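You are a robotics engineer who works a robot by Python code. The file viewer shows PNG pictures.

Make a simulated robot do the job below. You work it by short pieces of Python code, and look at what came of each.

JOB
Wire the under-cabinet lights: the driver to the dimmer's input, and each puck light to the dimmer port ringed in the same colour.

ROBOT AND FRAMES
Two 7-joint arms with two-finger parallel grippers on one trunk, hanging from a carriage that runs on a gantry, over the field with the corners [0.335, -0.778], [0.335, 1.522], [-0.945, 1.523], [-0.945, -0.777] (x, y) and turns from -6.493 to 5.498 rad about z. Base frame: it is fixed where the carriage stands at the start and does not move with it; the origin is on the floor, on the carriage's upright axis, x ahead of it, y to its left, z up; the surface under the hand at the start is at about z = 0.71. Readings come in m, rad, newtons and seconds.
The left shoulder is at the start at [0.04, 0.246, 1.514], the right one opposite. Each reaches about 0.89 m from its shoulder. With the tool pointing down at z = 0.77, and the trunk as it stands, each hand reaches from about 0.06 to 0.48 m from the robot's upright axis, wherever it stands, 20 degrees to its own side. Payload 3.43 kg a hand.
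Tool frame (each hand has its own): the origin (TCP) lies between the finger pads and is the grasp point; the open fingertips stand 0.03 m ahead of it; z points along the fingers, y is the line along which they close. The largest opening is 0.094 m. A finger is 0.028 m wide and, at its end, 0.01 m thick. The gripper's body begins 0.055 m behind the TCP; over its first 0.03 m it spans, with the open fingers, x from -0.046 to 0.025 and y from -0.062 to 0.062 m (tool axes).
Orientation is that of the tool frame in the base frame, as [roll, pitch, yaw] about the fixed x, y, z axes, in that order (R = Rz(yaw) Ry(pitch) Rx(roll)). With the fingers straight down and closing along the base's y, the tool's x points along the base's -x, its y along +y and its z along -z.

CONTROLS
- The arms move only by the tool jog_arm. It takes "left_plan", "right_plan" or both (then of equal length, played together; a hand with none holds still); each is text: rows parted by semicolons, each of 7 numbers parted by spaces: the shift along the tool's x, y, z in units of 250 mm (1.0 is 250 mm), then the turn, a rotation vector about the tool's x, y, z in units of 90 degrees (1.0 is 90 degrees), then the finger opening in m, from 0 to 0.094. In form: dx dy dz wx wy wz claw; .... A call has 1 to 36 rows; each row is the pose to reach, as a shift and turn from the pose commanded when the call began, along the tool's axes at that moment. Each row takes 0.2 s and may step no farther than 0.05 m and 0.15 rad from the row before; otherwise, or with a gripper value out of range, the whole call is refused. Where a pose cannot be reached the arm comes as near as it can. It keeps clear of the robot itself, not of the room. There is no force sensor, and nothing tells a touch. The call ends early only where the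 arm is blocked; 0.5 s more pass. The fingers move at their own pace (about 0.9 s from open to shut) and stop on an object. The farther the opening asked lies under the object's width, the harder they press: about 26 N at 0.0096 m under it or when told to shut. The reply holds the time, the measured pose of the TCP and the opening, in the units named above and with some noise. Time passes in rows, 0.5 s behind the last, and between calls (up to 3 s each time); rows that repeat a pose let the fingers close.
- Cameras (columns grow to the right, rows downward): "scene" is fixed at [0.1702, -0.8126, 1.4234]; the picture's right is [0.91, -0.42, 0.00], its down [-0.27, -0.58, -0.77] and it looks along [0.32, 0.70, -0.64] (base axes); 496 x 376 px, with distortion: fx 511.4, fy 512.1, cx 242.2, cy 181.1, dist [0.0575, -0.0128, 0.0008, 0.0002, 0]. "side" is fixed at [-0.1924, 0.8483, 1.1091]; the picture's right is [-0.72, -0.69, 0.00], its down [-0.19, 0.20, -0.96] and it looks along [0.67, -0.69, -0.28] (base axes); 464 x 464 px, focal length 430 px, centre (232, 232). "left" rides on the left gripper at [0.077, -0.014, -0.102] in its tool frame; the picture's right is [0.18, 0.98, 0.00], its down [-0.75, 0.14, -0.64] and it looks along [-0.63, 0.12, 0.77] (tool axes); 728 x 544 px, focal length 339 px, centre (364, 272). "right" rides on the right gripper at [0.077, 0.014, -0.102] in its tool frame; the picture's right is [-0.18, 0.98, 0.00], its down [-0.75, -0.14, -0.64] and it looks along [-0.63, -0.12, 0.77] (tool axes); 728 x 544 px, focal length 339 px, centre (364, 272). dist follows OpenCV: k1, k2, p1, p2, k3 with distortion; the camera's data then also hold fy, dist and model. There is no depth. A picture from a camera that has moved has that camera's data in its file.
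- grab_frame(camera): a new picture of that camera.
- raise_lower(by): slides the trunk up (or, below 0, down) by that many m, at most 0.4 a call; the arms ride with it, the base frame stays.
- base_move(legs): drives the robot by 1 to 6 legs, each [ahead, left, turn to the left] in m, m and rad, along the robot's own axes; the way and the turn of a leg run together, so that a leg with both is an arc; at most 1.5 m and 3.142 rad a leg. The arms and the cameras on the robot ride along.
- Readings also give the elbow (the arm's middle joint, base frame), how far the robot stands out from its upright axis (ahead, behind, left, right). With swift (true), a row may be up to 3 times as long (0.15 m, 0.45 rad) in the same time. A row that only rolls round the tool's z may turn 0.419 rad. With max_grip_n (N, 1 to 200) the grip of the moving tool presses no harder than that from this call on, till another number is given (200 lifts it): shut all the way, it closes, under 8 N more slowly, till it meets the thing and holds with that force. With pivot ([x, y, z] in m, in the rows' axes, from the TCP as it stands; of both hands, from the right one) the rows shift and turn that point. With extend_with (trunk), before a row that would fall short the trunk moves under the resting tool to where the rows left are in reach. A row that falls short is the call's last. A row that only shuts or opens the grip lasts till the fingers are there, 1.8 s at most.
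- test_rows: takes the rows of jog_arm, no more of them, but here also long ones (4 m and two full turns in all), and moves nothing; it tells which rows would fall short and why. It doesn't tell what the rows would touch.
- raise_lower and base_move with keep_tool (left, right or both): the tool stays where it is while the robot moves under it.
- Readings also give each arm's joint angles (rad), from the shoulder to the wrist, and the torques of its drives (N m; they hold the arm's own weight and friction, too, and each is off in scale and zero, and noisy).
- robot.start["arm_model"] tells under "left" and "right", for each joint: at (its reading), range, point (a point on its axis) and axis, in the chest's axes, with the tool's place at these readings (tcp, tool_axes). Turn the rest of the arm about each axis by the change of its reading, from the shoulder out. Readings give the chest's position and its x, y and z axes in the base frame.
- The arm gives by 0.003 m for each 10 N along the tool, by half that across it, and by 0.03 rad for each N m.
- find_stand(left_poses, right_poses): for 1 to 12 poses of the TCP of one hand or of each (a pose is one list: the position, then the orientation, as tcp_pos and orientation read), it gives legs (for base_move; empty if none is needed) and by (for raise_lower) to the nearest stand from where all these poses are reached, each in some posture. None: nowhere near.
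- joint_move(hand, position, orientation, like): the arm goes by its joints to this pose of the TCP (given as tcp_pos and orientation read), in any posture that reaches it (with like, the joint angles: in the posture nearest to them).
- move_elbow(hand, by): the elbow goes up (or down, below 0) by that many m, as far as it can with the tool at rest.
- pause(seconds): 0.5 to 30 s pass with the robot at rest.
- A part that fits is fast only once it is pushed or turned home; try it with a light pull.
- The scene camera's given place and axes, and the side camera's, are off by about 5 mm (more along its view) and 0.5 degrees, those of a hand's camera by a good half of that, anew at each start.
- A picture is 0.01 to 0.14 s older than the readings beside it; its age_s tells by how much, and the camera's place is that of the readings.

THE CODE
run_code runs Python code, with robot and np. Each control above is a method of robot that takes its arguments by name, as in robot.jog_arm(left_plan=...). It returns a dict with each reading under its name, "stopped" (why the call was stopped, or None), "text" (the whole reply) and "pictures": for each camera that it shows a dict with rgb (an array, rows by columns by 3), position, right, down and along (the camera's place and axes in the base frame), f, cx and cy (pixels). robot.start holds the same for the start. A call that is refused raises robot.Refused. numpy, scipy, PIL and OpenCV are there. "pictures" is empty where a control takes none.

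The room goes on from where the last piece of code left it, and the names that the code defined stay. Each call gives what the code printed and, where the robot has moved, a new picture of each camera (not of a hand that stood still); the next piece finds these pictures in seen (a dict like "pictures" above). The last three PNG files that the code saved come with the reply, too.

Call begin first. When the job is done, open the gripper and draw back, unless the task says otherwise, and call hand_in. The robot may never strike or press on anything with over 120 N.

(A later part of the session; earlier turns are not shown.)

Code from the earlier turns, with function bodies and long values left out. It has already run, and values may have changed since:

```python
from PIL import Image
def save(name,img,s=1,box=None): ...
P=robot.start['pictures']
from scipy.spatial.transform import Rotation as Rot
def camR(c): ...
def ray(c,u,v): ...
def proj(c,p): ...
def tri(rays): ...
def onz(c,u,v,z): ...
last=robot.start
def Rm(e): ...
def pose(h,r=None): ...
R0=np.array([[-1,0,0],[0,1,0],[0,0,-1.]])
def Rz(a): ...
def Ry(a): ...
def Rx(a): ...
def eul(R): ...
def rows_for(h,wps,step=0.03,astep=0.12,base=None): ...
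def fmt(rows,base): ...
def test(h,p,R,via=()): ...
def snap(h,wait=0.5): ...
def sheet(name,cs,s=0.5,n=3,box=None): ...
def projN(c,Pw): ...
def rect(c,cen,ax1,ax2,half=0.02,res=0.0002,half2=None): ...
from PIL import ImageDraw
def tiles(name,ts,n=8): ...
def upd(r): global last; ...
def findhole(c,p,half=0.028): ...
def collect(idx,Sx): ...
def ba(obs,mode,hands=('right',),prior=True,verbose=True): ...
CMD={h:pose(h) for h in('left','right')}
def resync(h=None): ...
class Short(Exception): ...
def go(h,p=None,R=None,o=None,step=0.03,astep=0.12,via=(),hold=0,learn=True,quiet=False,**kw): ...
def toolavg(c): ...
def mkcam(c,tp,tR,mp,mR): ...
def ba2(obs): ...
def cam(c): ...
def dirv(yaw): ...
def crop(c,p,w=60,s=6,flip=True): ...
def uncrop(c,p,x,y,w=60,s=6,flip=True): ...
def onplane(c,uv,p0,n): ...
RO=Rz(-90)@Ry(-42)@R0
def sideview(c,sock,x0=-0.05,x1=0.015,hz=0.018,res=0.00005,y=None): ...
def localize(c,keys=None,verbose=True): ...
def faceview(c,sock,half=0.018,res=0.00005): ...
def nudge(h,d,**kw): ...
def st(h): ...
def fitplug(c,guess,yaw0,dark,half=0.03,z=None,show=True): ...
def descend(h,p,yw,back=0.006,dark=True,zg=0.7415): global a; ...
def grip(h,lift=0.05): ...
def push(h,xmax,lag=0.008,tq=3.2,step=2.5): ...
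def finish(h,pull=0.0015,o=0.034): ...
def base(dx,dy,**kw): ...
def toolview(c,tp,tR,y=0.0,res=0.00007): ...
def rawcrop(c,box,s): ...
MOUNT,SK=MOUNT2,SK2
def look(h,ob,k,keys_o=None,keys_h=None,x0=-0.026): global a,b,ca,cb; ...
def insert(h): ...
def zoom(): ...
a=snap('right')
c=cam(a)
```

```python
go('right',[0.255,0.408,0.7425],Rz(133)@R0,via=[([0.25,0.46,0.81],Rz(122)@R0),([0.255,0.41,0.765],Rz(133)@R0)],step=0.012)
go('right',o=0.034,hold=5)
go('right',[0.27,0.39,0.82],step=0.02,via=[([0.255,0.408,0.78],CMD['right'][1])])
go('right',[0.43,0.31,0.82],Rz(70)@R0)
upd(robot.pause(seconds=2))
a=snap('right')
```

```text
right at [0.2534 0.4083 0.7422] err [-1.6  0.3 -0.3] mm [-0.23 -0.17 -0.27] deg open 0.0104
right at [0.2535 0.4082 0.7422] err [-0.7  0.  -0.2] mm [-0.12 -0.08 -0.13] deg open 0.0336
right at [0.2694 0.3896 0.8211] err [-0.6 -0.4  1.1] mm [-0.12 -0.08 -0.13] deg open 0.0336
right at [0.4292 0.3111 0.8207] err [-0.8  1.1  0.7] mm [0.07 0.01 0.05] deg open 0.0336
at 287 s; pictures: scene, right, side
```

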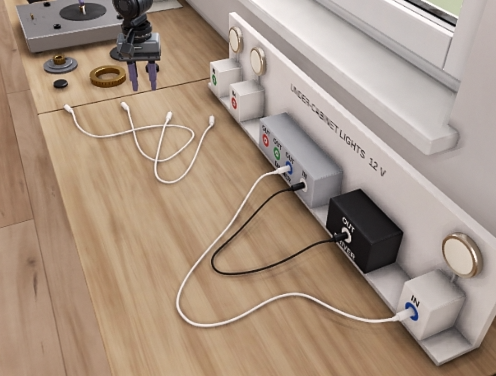

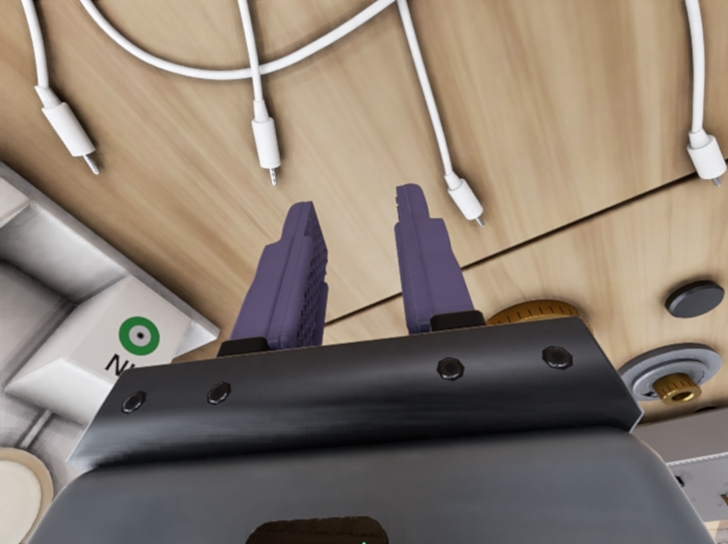

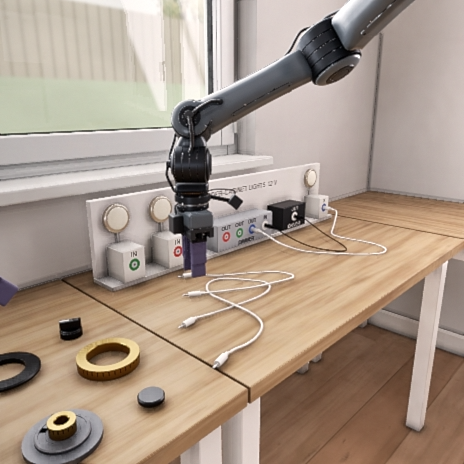

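```python
go('left',[0.38,0.70,0.90],RO)
go('right',[0.40,0.33,0.85],Rz(70)@R0)
base(0.12,-0.17)
go('right',[0.52,0.20,0.85],Rz(70)@R0)
a=snap('right')
def topmap(c,cen,half=0.15,z=0.713,res=0.0003):
    im=Image.fromarray(rect(c,[cen[0],cen[1],z],[0,-1,0],[-1,0,0],half,res)); D=ImageDraw.Draw(im)
    for x in np.arange(np.ceil((cen[0]-half)/0.02)*0.02,cen[0]+half,0.02):
        Y=(cen[0]+half-x)/res; D.text((2,Y-5),'%.2f'%x,fill=(0,0,255))
        for y in np.arange(np.ceil((cen[1]-half)/0.02)*0.02,cen[1]+half,0.02):
            X=(cen[1]+half-y)/res; D.ellipse([X-1,Y-1,X+1,Y+1],fill=(0,0,255)); D.text((X-10,2),'%.2f'%y,fill=(0,0,255))
    return np.array(im)
tiles('a.png',[('',topmap(cam(a),[0.49,0.17],0.17))],1)
```

```text
left at [0.38   0.7002 0.8998] err [ 0.   0.2 -0.2] mm [-0.11 -0.24  0.05] deg open 0.0938
right at [0.4011 0.3289 0.8492] err [ 1.1 -1.1 -0.8] mm [ 0.06 -0.18  0.05] deg open 0.0336
chest [0.0704, 0.256, 1.3887] [0.0729, 0.2552, -0.0] L [0.4991 0.531  0.9   ] R [0.5213 0.1605 0.8489]
right at [0.5188 0.1991 0.8498] err [-1.2 -0.9 -0.2] mm [ 0.04 -0.05  0.16] deg open 0.0336
at 292 s; pictures: scene, right, left, side, a.png
```

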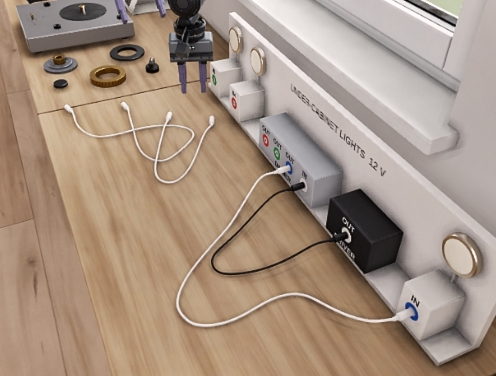

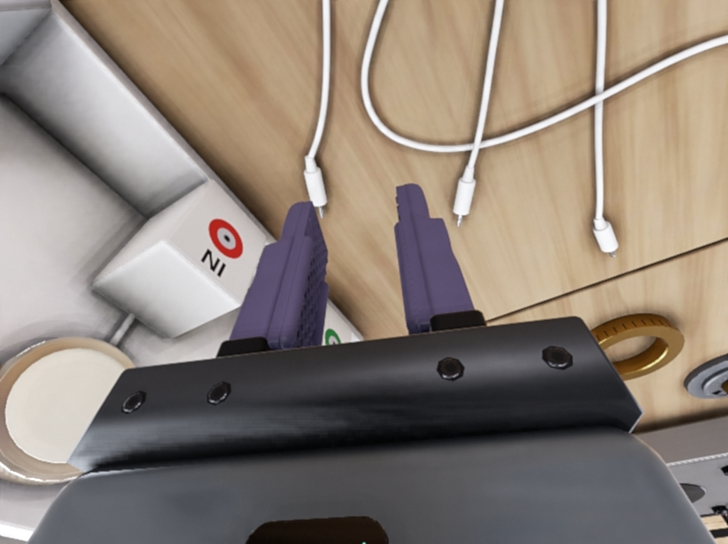

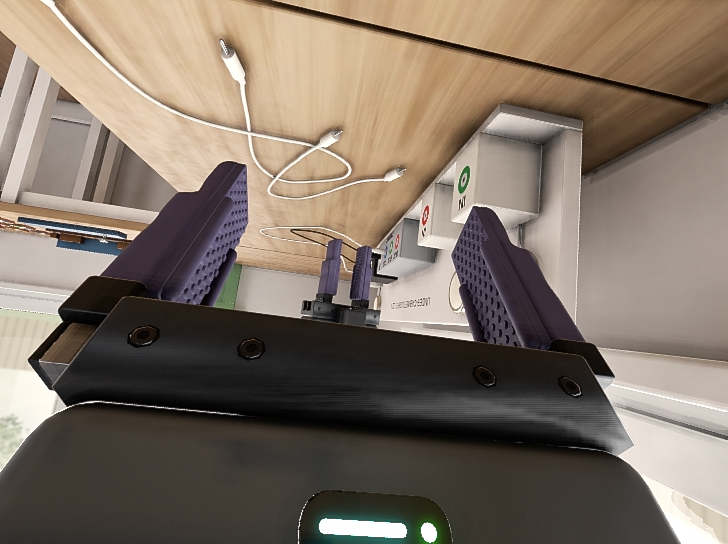

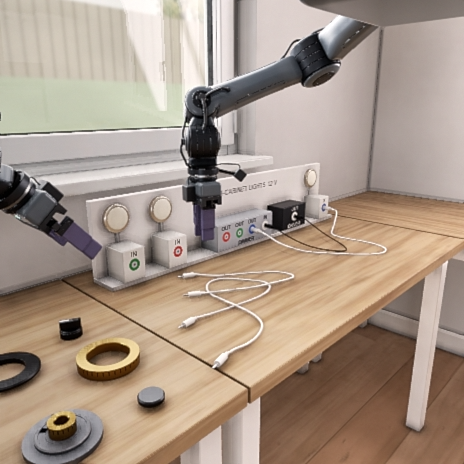

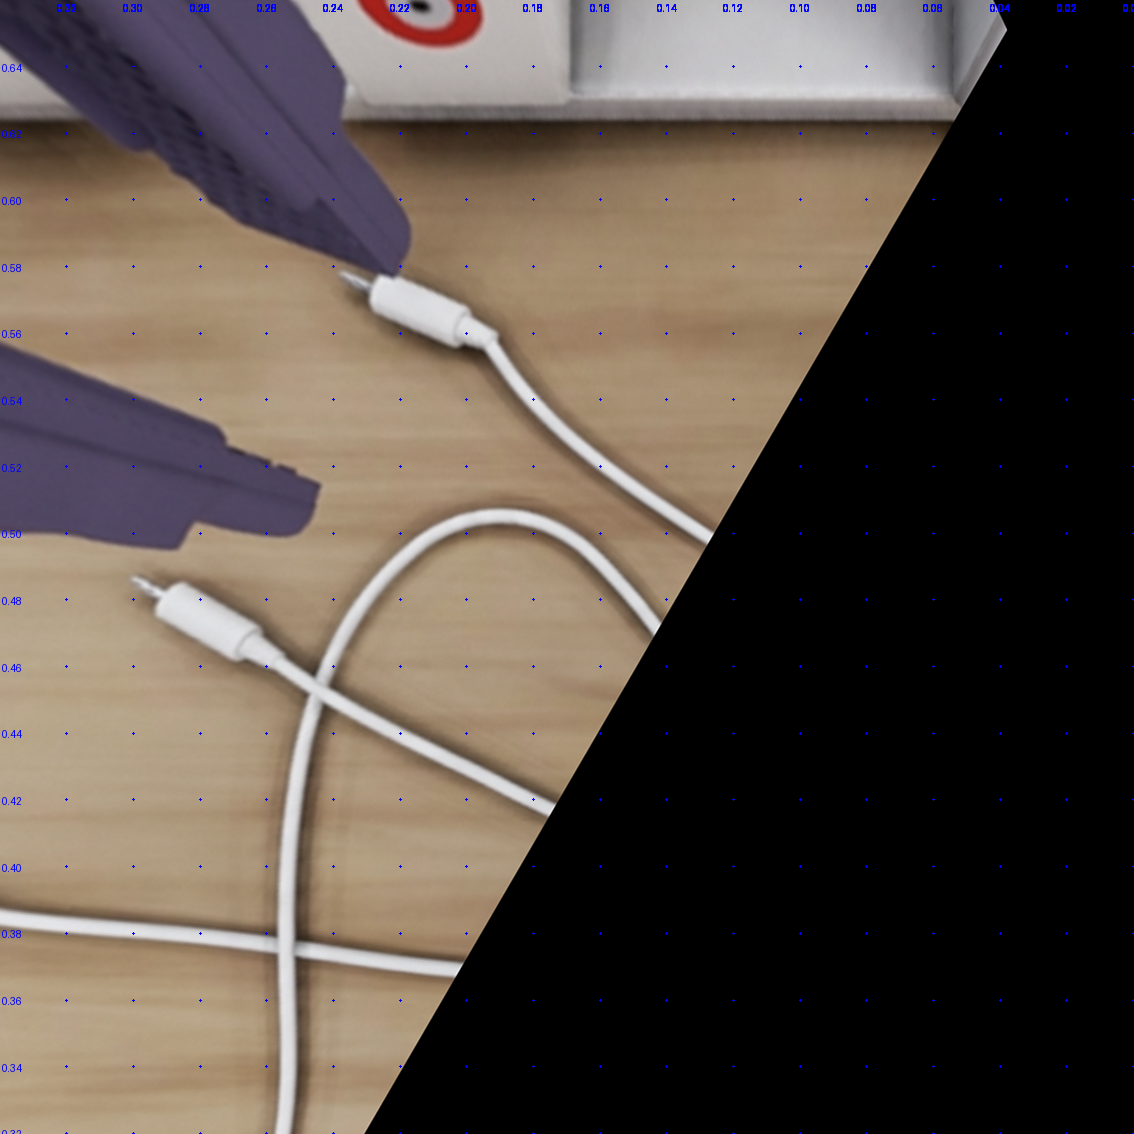

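```python
c=localize(a,['pr'])
for uv in[(150,222),(212,180)]: print(onplane(c,uv,[0.6215,0,0],np.array([1,0,0.])))
for uv in[(120,368),(583,317)]:
    q=onplane(c,uv,c['ep']-c['eR'][:,2]*0.055,c['eR'][:,2]); print('bar',c['eR'].T@(q-c['ep']))
p,yw,im=fitplug(c,[0.565,0.211],65,False)
save('b.png',P['scene']['rgb'],8,(290,50,410,190))
save('c.png',seen['side']['rgb'],8,(170,150,260,260))
```

```text
right ['pr'] shift [ 0.19 -0.06  0.12 -0.05 -0.24 -0.05] res [-0.01  0.01] tcp [0.5197 0.2003 0.8495] rot [ 0.03 -0.11 70.21]
[0.6215 0.1572 0.797 ]
[0.6215 0.1681 0.7268]
bar [ 0.0235 -0.0495 -0.055 ]
bar [ 0.0224  0.0485 -0.055 ]
plug [0.5657 0.2118 0.7175] yaw 66.8 L 34.2 W 12.8
at 292 s; pictures: b.png, c.png
```

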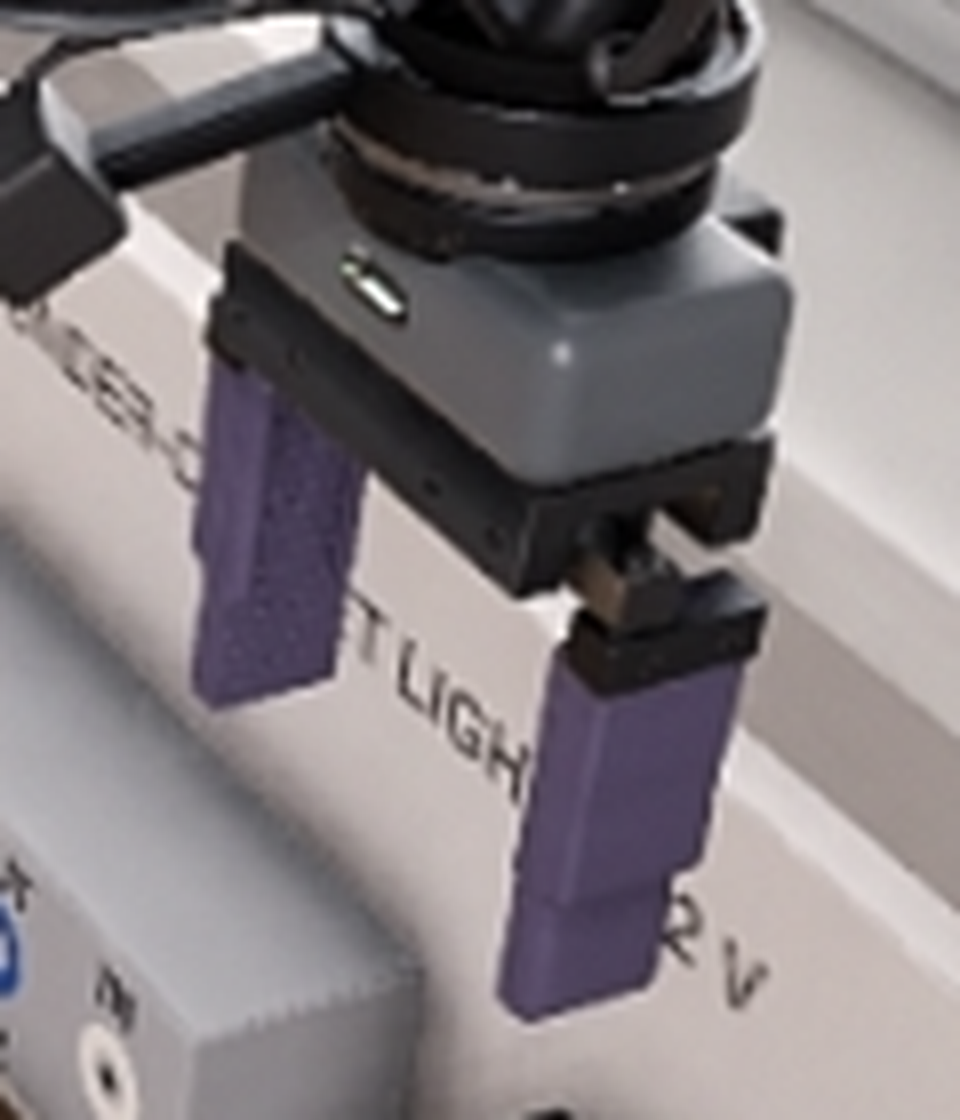

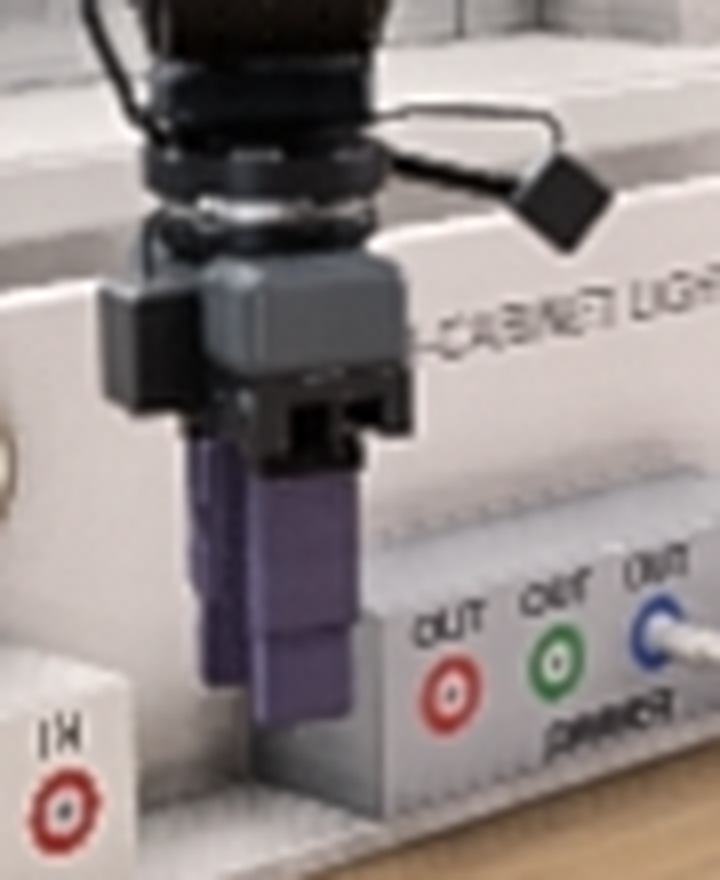

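```python
go('right',[0.555,0.205,0.81],Rz(66.8)@R0)
a=snap('right'); p,yw,im=fitplug(cam(a),p,yw,False)
pm,ywm=descend('right',p,yw,back=0.007,dark=False,zg=0.741)
print(last['right_joint torques'])
```

```text
right at [0.5545 0.2054 0.8099] err [-0.5  0.4 -0.1] mm [-0.08  0.26 -0.07] deg open 0.0336
plug [0.566  0.212  0.7175] yaw 66.4 L 33.4 W 12.4
right at [0.5637 0.2082 0.7696] err [0.5 2.7 1.6] mm [0.08 0.19 0.45] deg open 0.0336
plug [0.5667 0.2126 0.7175] yaw 66.4 L 34.4 W 12.6
right at [0.5632 0.2056 0.7414] err [ 0.1 -0.2  0.4] mm [0.07 0.01 0.01] deg open 0.0336
[19.73, -4.94, 1.83, 0.18, 0.02, -0.01, -0.08]
at 296 s; pictures: scene, right, side, a.png
```

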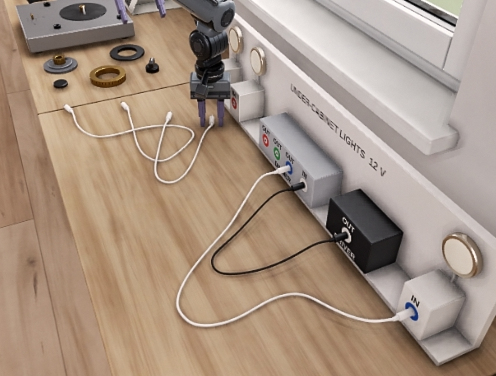

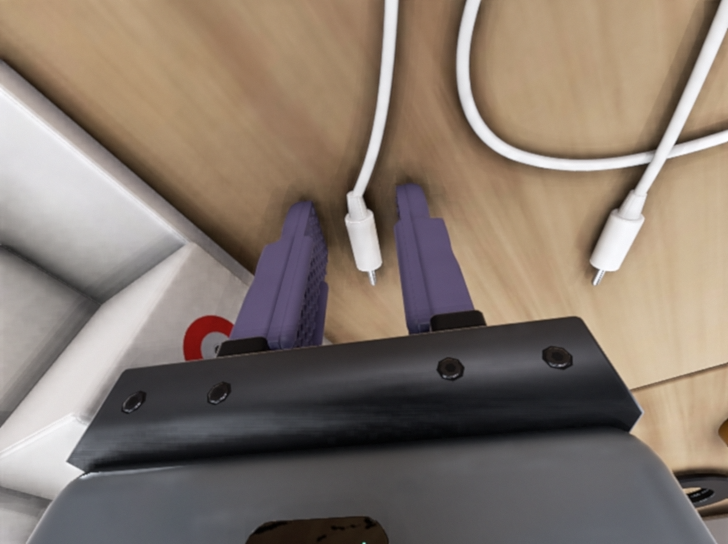

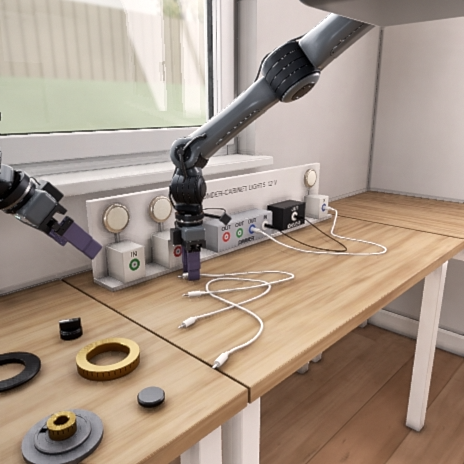

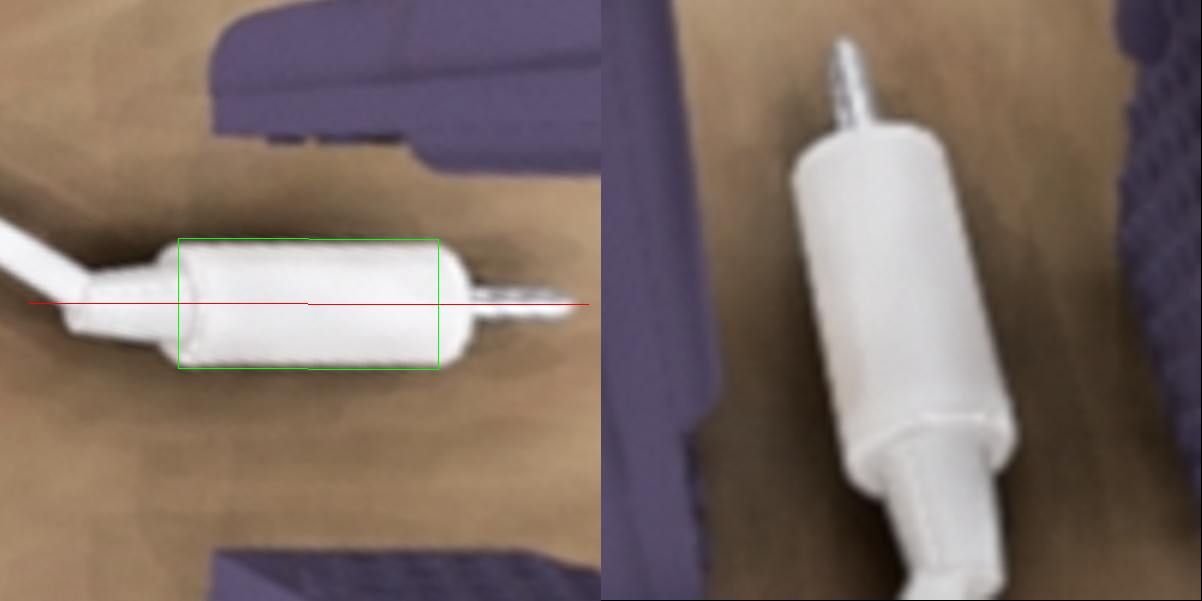

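```python
grip('right',0.045)
go('right',[0.55,0.022,0.7875],R0,via=[([0.555,0.11,0.795],Rz(30)@R0)],step=0.015,astep=0.1)
base(0.02,-0.10,keep_tool='right')
print(last['text'])
```

```text
right at [0.5632 0.2058 0.7414] err [ 0.1 -0.   0.4] mm [0.07 0.01 0.01] deg open 0.0105
right at [0.5637 0.2062 0.7866] err [0.6 0.4 0.6] mm [ 0.01  0.03 -0.16] deg open 0.0105
right at [0.5504 0.0208 0.7883] err [ 0.4 -1.2  0.8] mm [-0.03  0.06 -0.32] deg open 0.0105
chest [0.0899, 0.1562, 1.3886] [0.0921, 0.1561, -0.001] L [0.5199 0.4327 0.9001] R [0.5502 0.0224 0.7874]
clock: 305.4
left_tcp_pos: [0.5199, 0.4327, 0.9001]
left_orientation: [3.136, 0.735, 1.568]
left_opening: 0.0938
left_joint angles: [1.215, 1.026, -1.997, 1.525, -0.466, 0.494, 0.548]
left_joint torques: [21.31, 3.21, 5.92, 2.97, 0.45, 0.31, 0.08]
left_elbow: [0.3148, 0.6781, 1.3063]
right_tcp_pos: [0.5502, 0.0224, 0.7874]
right_orientation: [-3.141, -0.001, 3.138]
right_opening: 0.0105
right_joint angles: [0.78, 0.347, -1.311, 1.087, -1.124, -0.602, 2.075]
right_joint torques: [18.37, -1.66, 5.05, 3.33, -0.01, 0.05, -0.11]
right_elbow: [0.3718, -0.1768, 1.1602]
trunk travel left (down, up): [-0.542, 0.239]
robot x, y, heading: [0.0921, 0.1561, -0.001]
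stands out: [0.54, 0.094, 0.597, 0.413]
chest position: [0.0899, 0.1562, 1.3886]
chest axes: [[1.0, 0.0007, -0.0001], [-0.0007, 1.0, 0.0001], [0.0001, -0.0001, 1.0]]
at 305 s; pictures: scene, right, left, side
```

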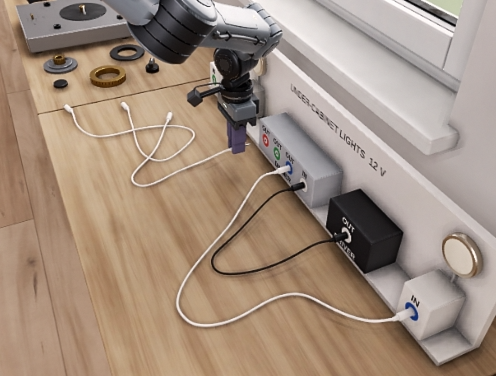

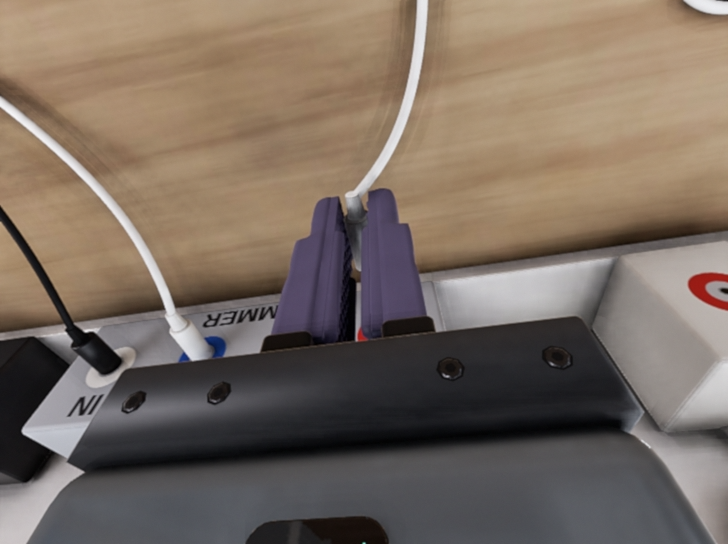

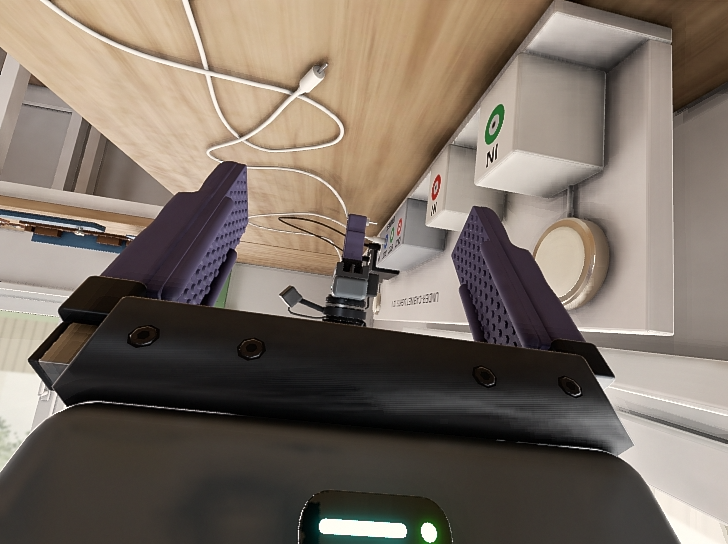

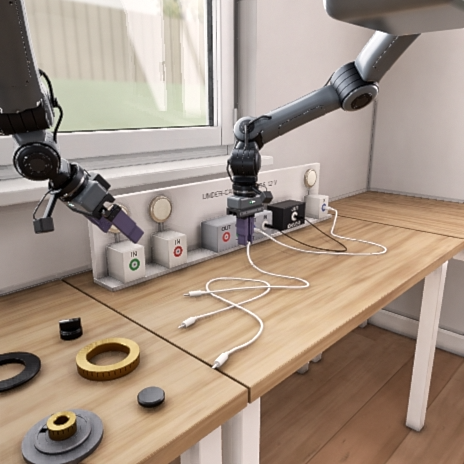

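```python
r=upd(robot.move_elbow(hand='right',by=-0.09)); print(last['right_joint angles'],last['right_elbow'],pose('right')[0]); 
go('right',[0.56,0.022,0.7875],R0,step=0.01)
go('left',[0.547,0.135,0.787],Rz(-88)@Ry(-42)@R0,via=[([0.535,0.19,0.82],RO)],step=0.02)
a=snap('right'); b=snap('left',0); cb=localize(b,['dr','pr']); ca=localize(a,['dg'])
tiles('a.png',[('',sideview(cb,SK['dr'],-0.07,0.01))],1); print(CMD['right'][0],np.degrees(Rot.from_matrix(CMD['right'][1]@R0.T).as_rotvec()))
```

```text
[0.305, 0.12, -0.372, 1.155, -0.923, -1.297, 1.234] [0.2619, -0.1196, 1.0735] [0.5505 0.022  0.7878]
right at [0.5594 0.0223 0.7871] err [-0.6  0.3 -0.4] mm [-0.03  0.17 -0.21] deg open 0.0105
left at [0.5477 0.1359 0.7866] err [ 0.7  0.9 -0.4] mm [ 0.07 -0.19  0.19] deg open 0.0938
left ['dr'] shift [ 0.33  0.02  0.5  -0.46 -0.37  0.32] res [0.02 0.03] tcp [0.5473 0.1348 0.7868] rot [-31.85 -33.41 -83.64]
no holes
[0.56   0.022  0.7875] [0. 0. 0.]
at 312 s; pictures: scene, right, left, side, a.png
```

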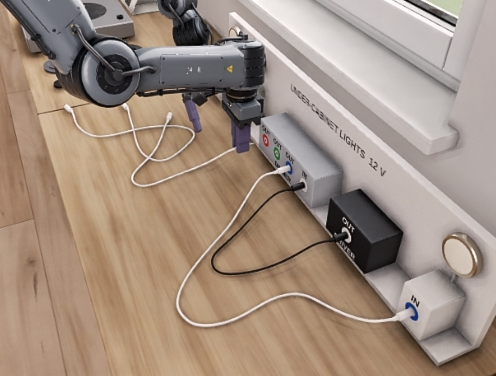

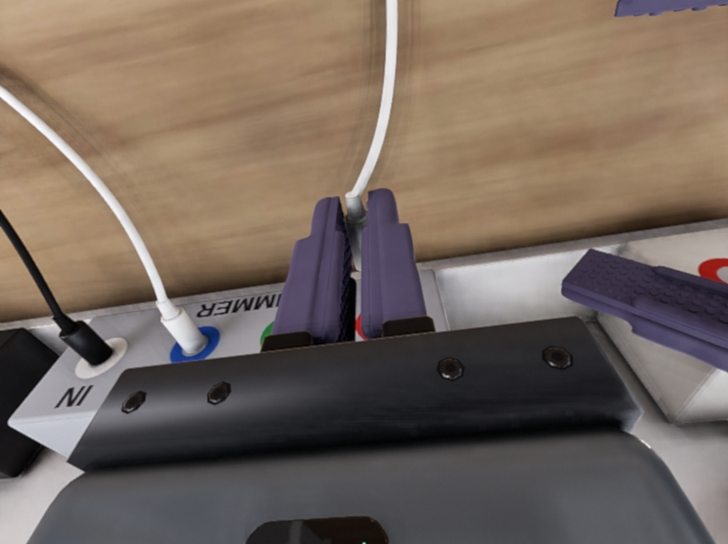

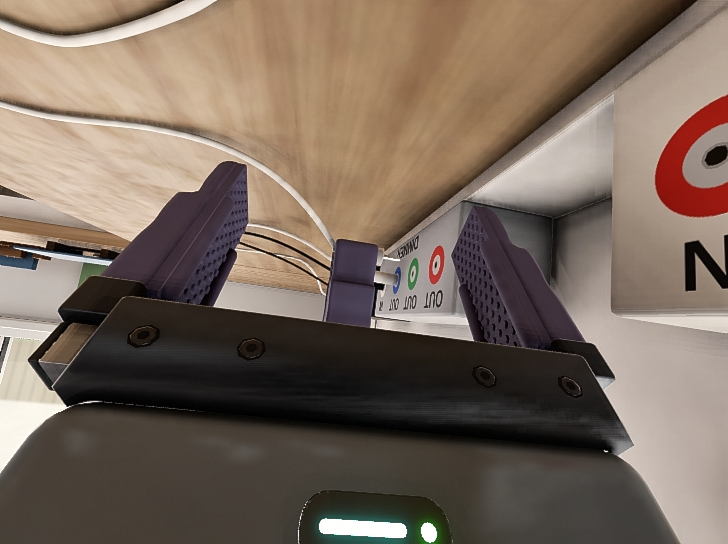

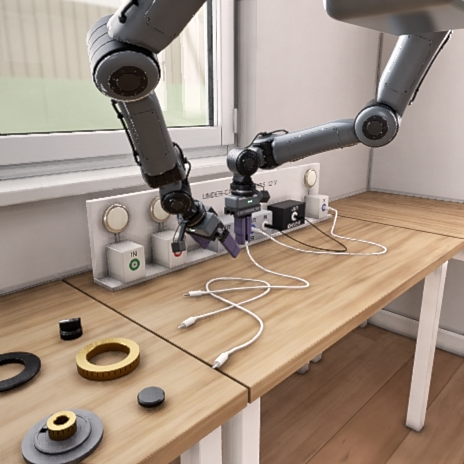

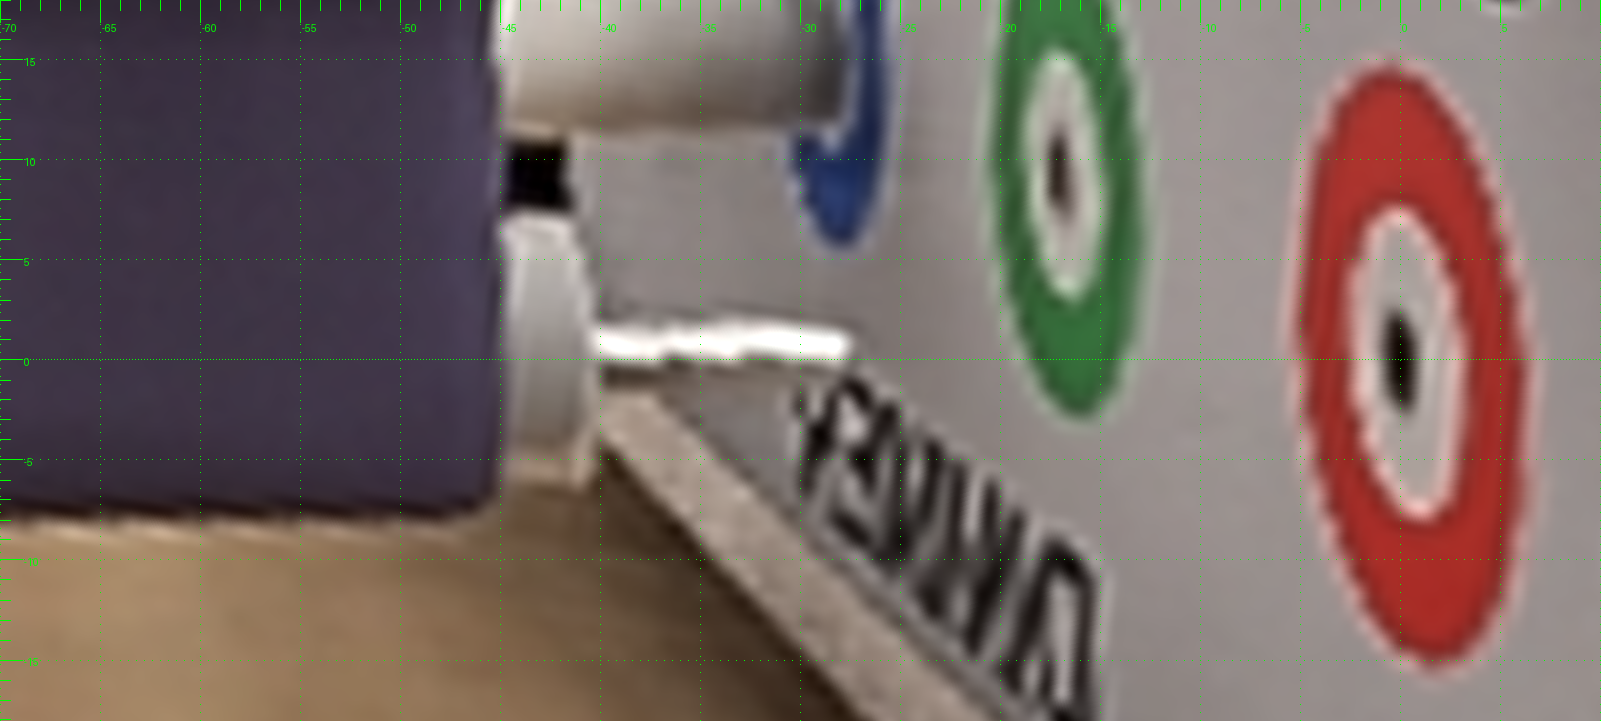

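```python
nudge('right',[24,0,-0.5],step=0.007)
look('right','left','dr',['dr'],['none'])
```

```text
right at [0.5845 0.0229 0.7886] err [0.5 0.9 1.6] mm [-0.03  0.06 -0.21] deg open 0.0105
no holes
left ['dr'] shift [ 0.34  0.01  0.57 -0.52 -0.41  0.31] res [0.02 0.04] tcp [0.5473 0.1348 0.7868] rot [-31.86 -33.42 -83.65]
tip y - socket y (mm) 0.03 torq [16.09, -2.45, 1.17, 6.69, 0.02, 0.04, -0.03] cmd [0.584 0.022 0.787]
at 314 s; pictures: scene, right, side, a.png
```

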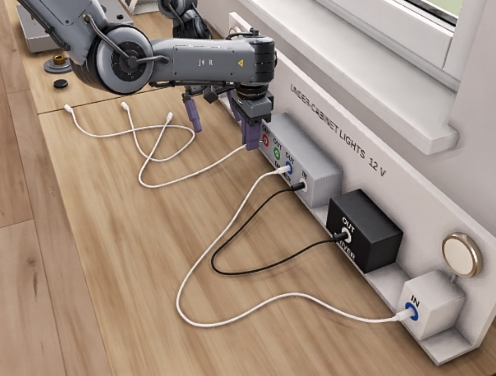

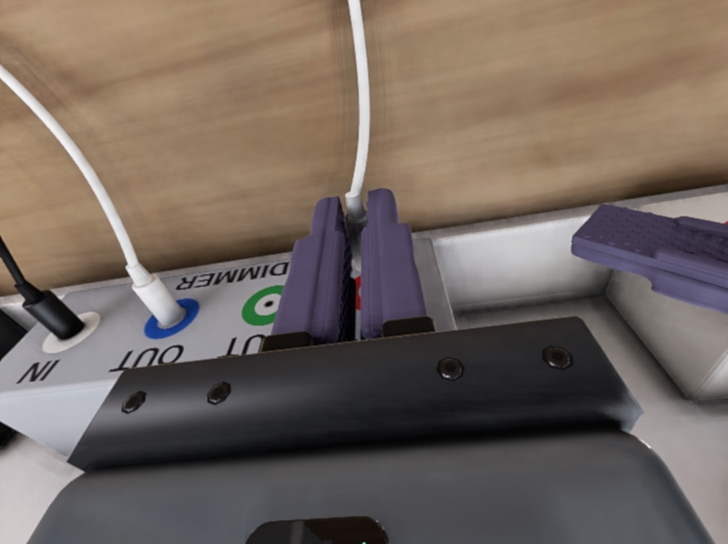

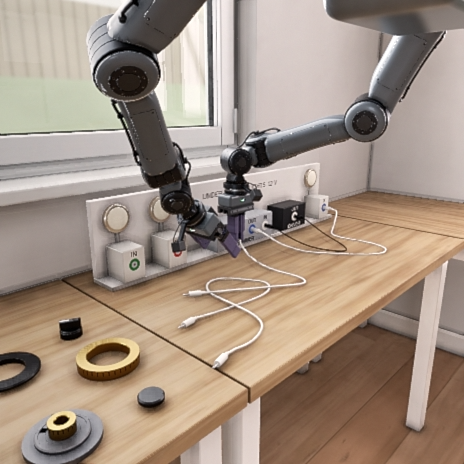

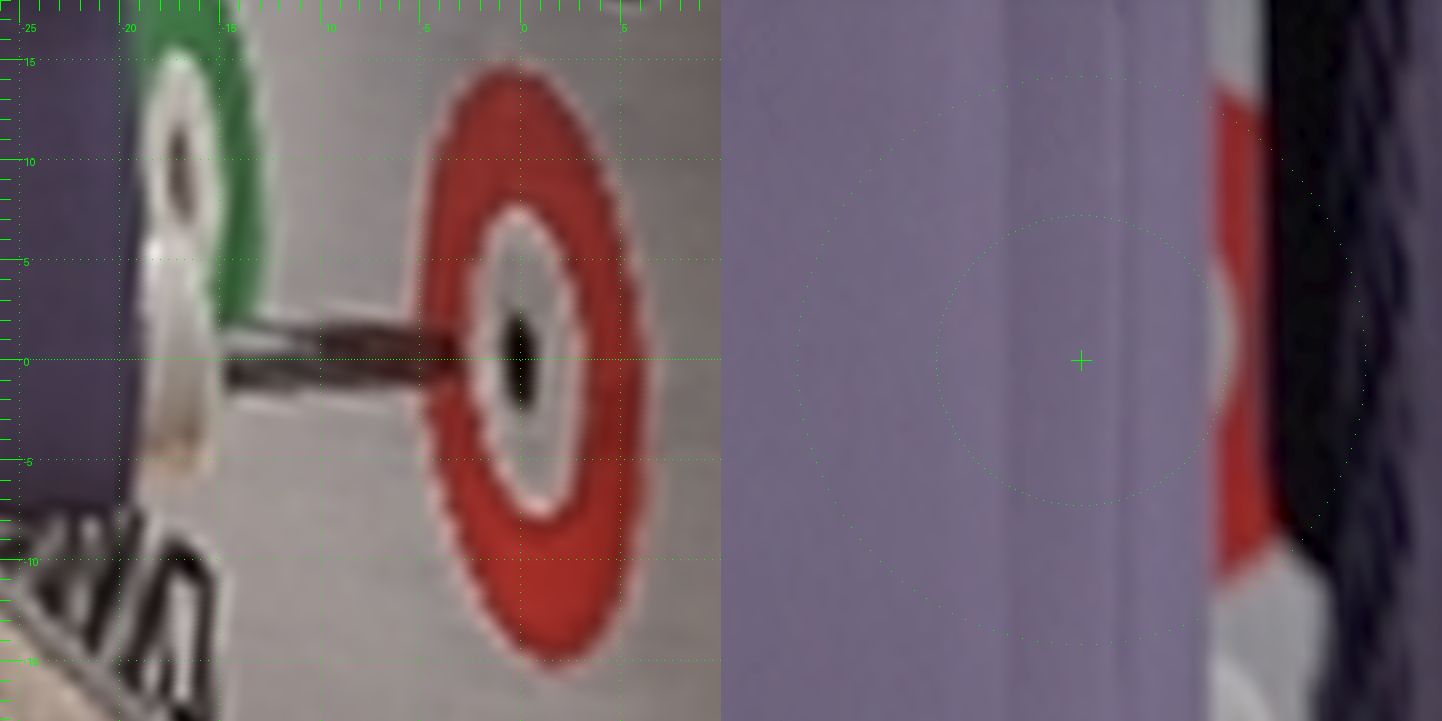

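```python
nudge('right',[1,-0.2,0])
ok=insert('right')
look('right','left','dr',['none'],['none'])
```

```text
right at [0.5849 0.0223 0.7875] err [-0.1  0.5  0.5] mm [-0.03  0.06 -0.21] deg open 0.0105
cmd 0.5875 meas [0.5889 0.0227 0.786 ] tq [0.05, 0.05, -0.16] open 0.0105
cmd 0.5900 meas [0.59   0.0229 0.7877] tq [0.15, 0.14, -0.07] open 0.0105
cmd 0.5925 meas [0.5914 0.0237 0.7876] tq [0.52, 0.24, -0.13] open 0.0105
cmd 0.5950 meas [0.592  0.023  0.7869] tq [0.54, 0.1, -0.15] open 0.0105
cmd 0.5975 meas [0.5956 0.0224 0.7879] tq [0.86, 0.35, -0.19] open 0.0105
cmd 0.6000 meas [0.5958 0.0226 0.7865] tq [1.01, 0.51, -0.08] open 0.0105
cmd 0.6025 meas [0.5966 0.0214 0.7861] tq [1.4, 0.84, -0.1] open 0.0105
cmd 0.6050 meas [0.602  0.0233 0.7866] tq [1.36, 0.85, -0.09] open 0.0105
cmd 0.6075 meas [0.6023 0.0232 0.7867] tq [1.66, 1.06, -0.02] open 0.0105
cmd 0.6100 meas [0.6026 0.0223 0.7882] tq [2.26, 1.35, -0.15] open 0.0105
cmd 0.6125 meas [0.6029 0.0223 0.7877] tq [2.64, 1.86, -0.17] open 0.0105
no holes
no holes
tip y - socket y (mm) -0.40 torq [25.29, -0.15, 3.1, 8.51, 2.86, 1.92, -0.09] cmd [0.6125 0.0218 0.787 ]
at 320 s; pictures: scene, right, left, side, a.png
```

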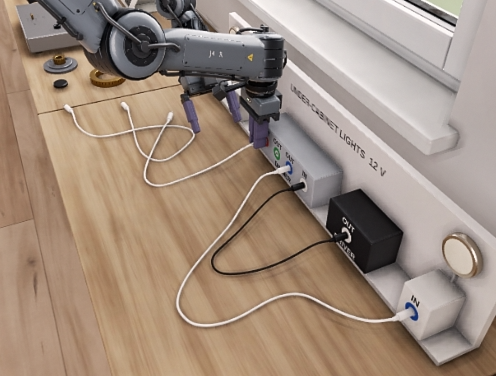

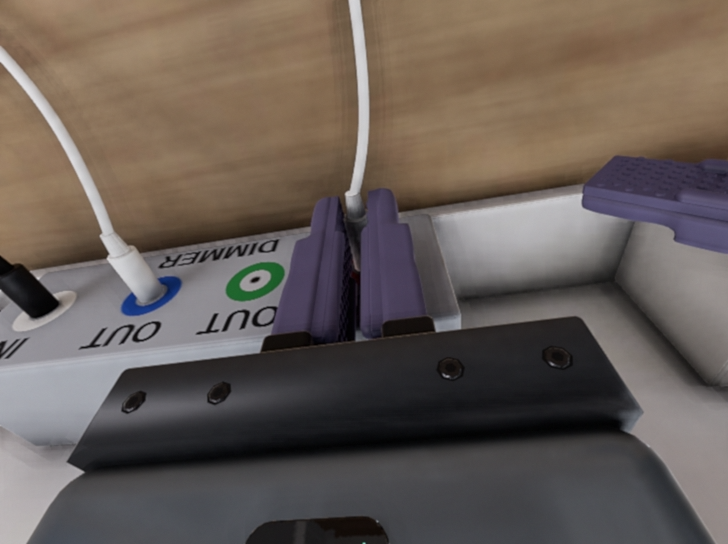

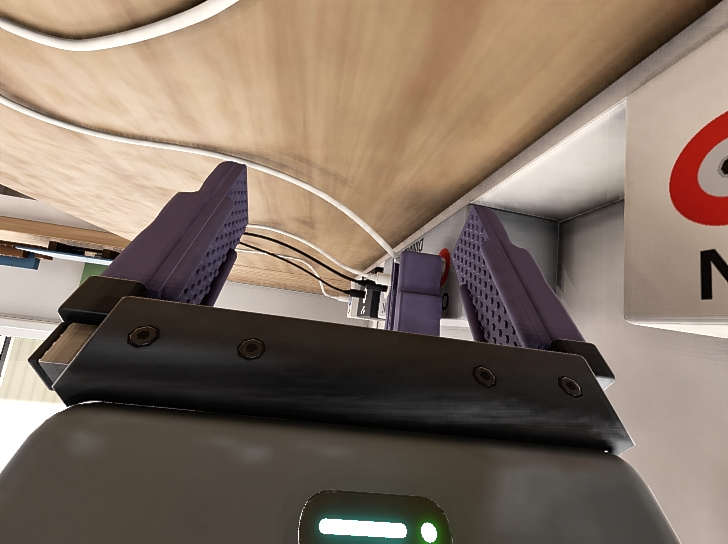

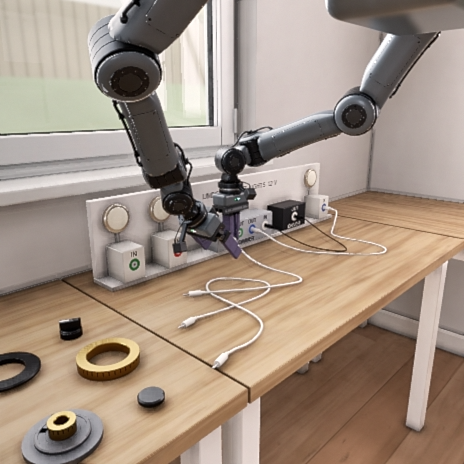

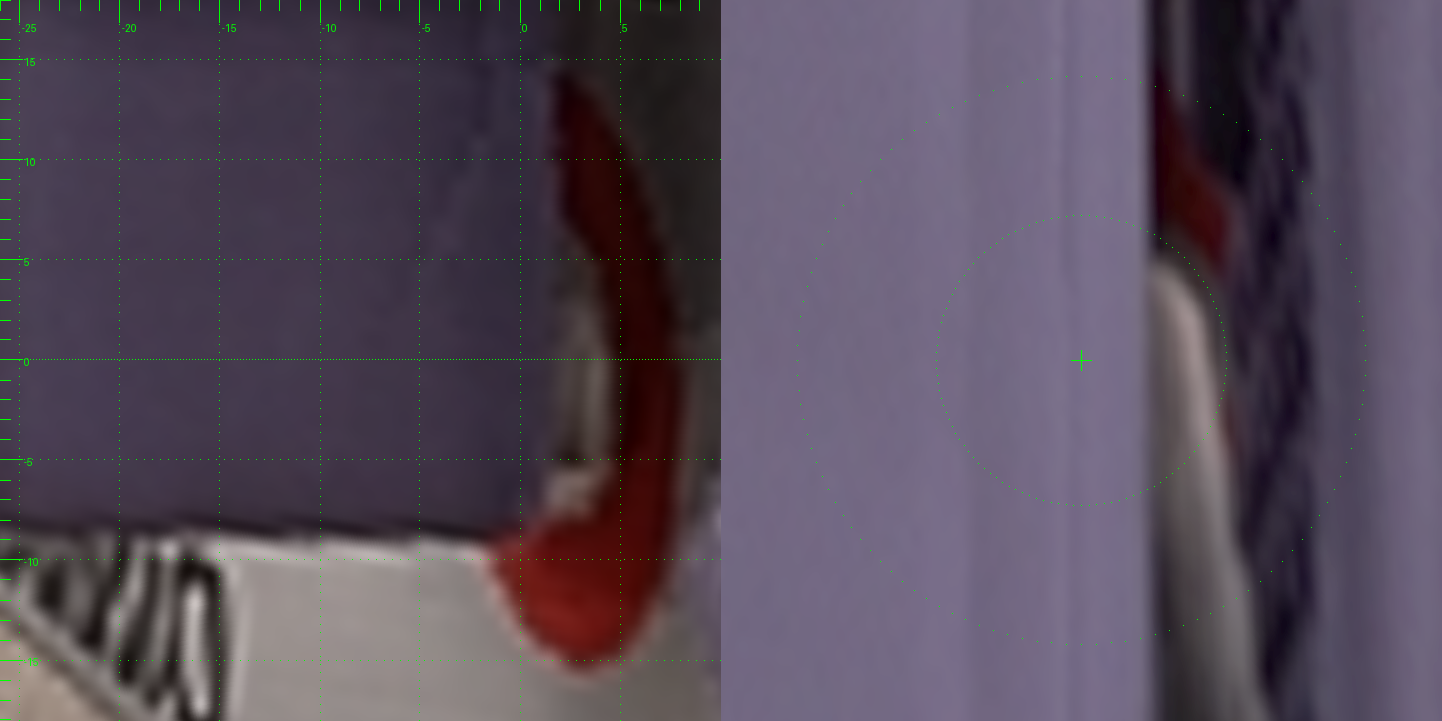

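```python
finish('right',pull=0.003)
look('right','left','dr',['dg'],['dg'],x0=-0.03)
```

```text
cmd 0.6028 meas [0.6017 0.0216 0.7869] tq [0.19, 0.12, 0.02]
cmd 0.5988 meas [0.6008 0.0223 0.7851] tq [-0.51, -0.47, 0.05]
cmd 0.6038 meas [0.6009 0.0223 0.7852] tq [0.39, 0.16, -0.08]
right at [0.6028 0.0228 0.7883] err [-1.   1.   1.3] mm [-0.21 -0.11 -0.15] deg open 0.0333
right at [0.5937 0.0226 0.8385] err [-0.1  0.8  1.5] mm [-0.21 -0.11 -0.09] deg open 0.0333
no holes
left ['dg'] shift [-0.83 -0.18 -0.44  0.57  0.43 -1.24] res [-0.06 -0.04] tcp [0.5478 0.1347 0.7872] rot [-31.96 -33.25 -83.68]
tip y - socket y (mm) -0.36 torq [17.11, -3.17, -0.6, 6.52, 0.05, -0.02, -0.11] cmd [0.5938 0.0218 0.837 ]
at 326 s; pictures: scene, right, left, side, a.png
```

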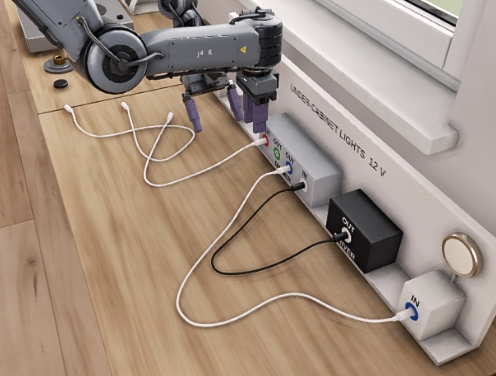

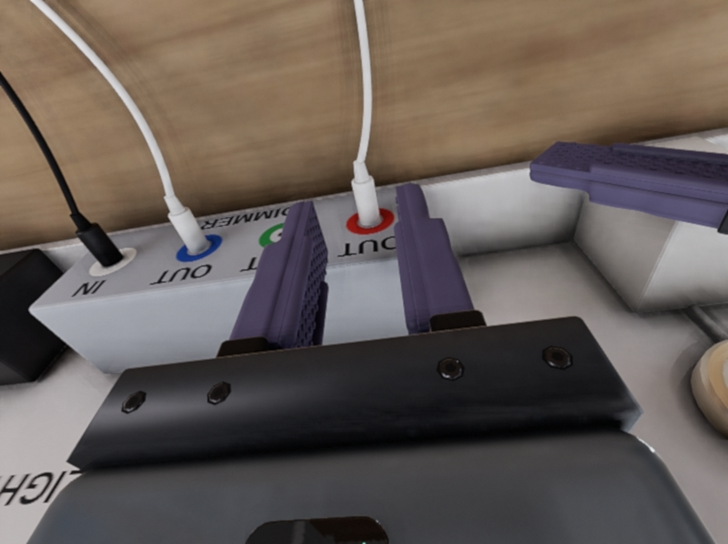

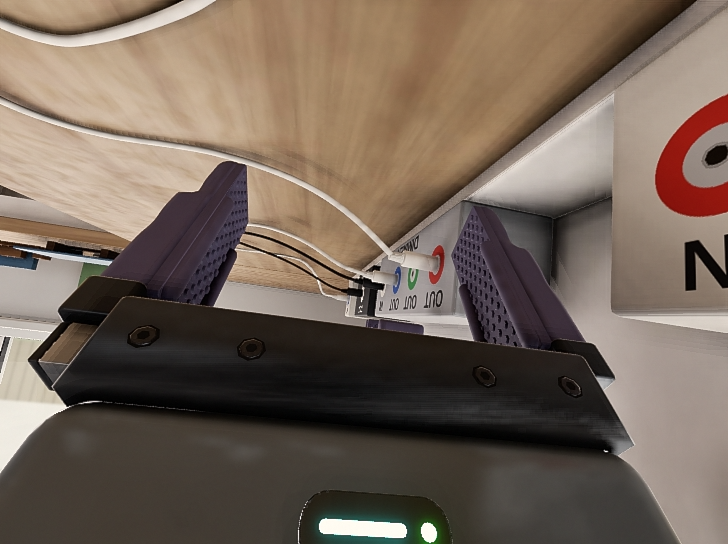

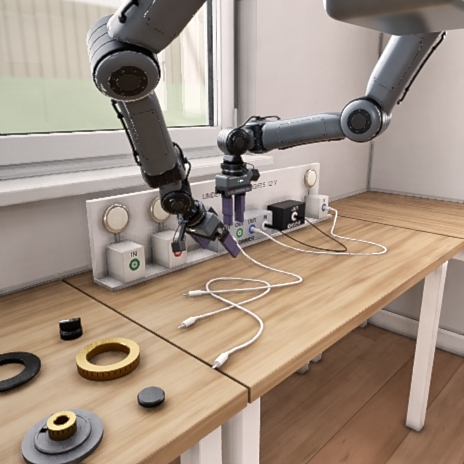

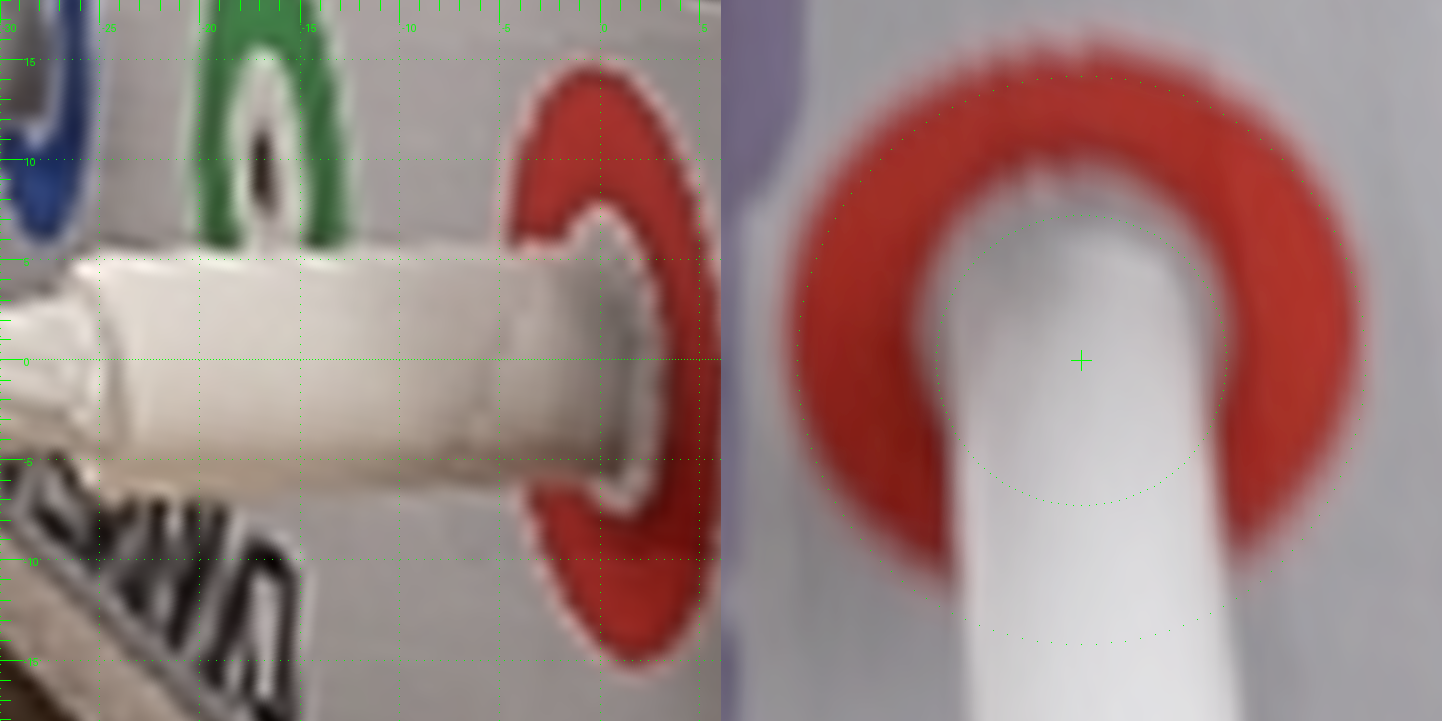

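```python
go('left',[0.51,0.38,0.88],RO,via=[([0.535,0.17,0.83],RO)])
go('right',[0.48,0.10,0.85],Rz(60)@R0,via=[([0.55,0.03,0.85],R0)])
base(0.0,0.15)
go('right',[0.478,0.285,0.81],Rz(60)@R0)
a=snap('right')
p,yw,im=fitplug(cam(a),[0.473,0.276],60,False); tiles('a.png',[('',im)],1)
```

```text
left at [0.5098 0.3798 0.8808] err [-0.2 -0.2  0.8] mm [-0.23 -0.07 -0.16] deg open 0.0938
right at [0.4803 0.1001 0.8508] err [0.3 0.1 0.8] mm [ 0.04 -0.05  0.19] deg open 0.0333
chest [0.0921, 0.3065, 1.3886] [0.0912, 0.3091, -0.004] L [0.5098 0.5293 0.88  ] R [0.4799 0.2492 0.8496]
right at [0.4778 0.2863 0.811 ] err [-0.2  1.3  1. ] mm [-0.11  0.04 -0.15] deg open 0.0333
plug [0.4746 0.2722 0.7175] yaw 60.2 L 32.8 W 12.7
at 335 s; pictures: scene, right, left, side, a.png
```

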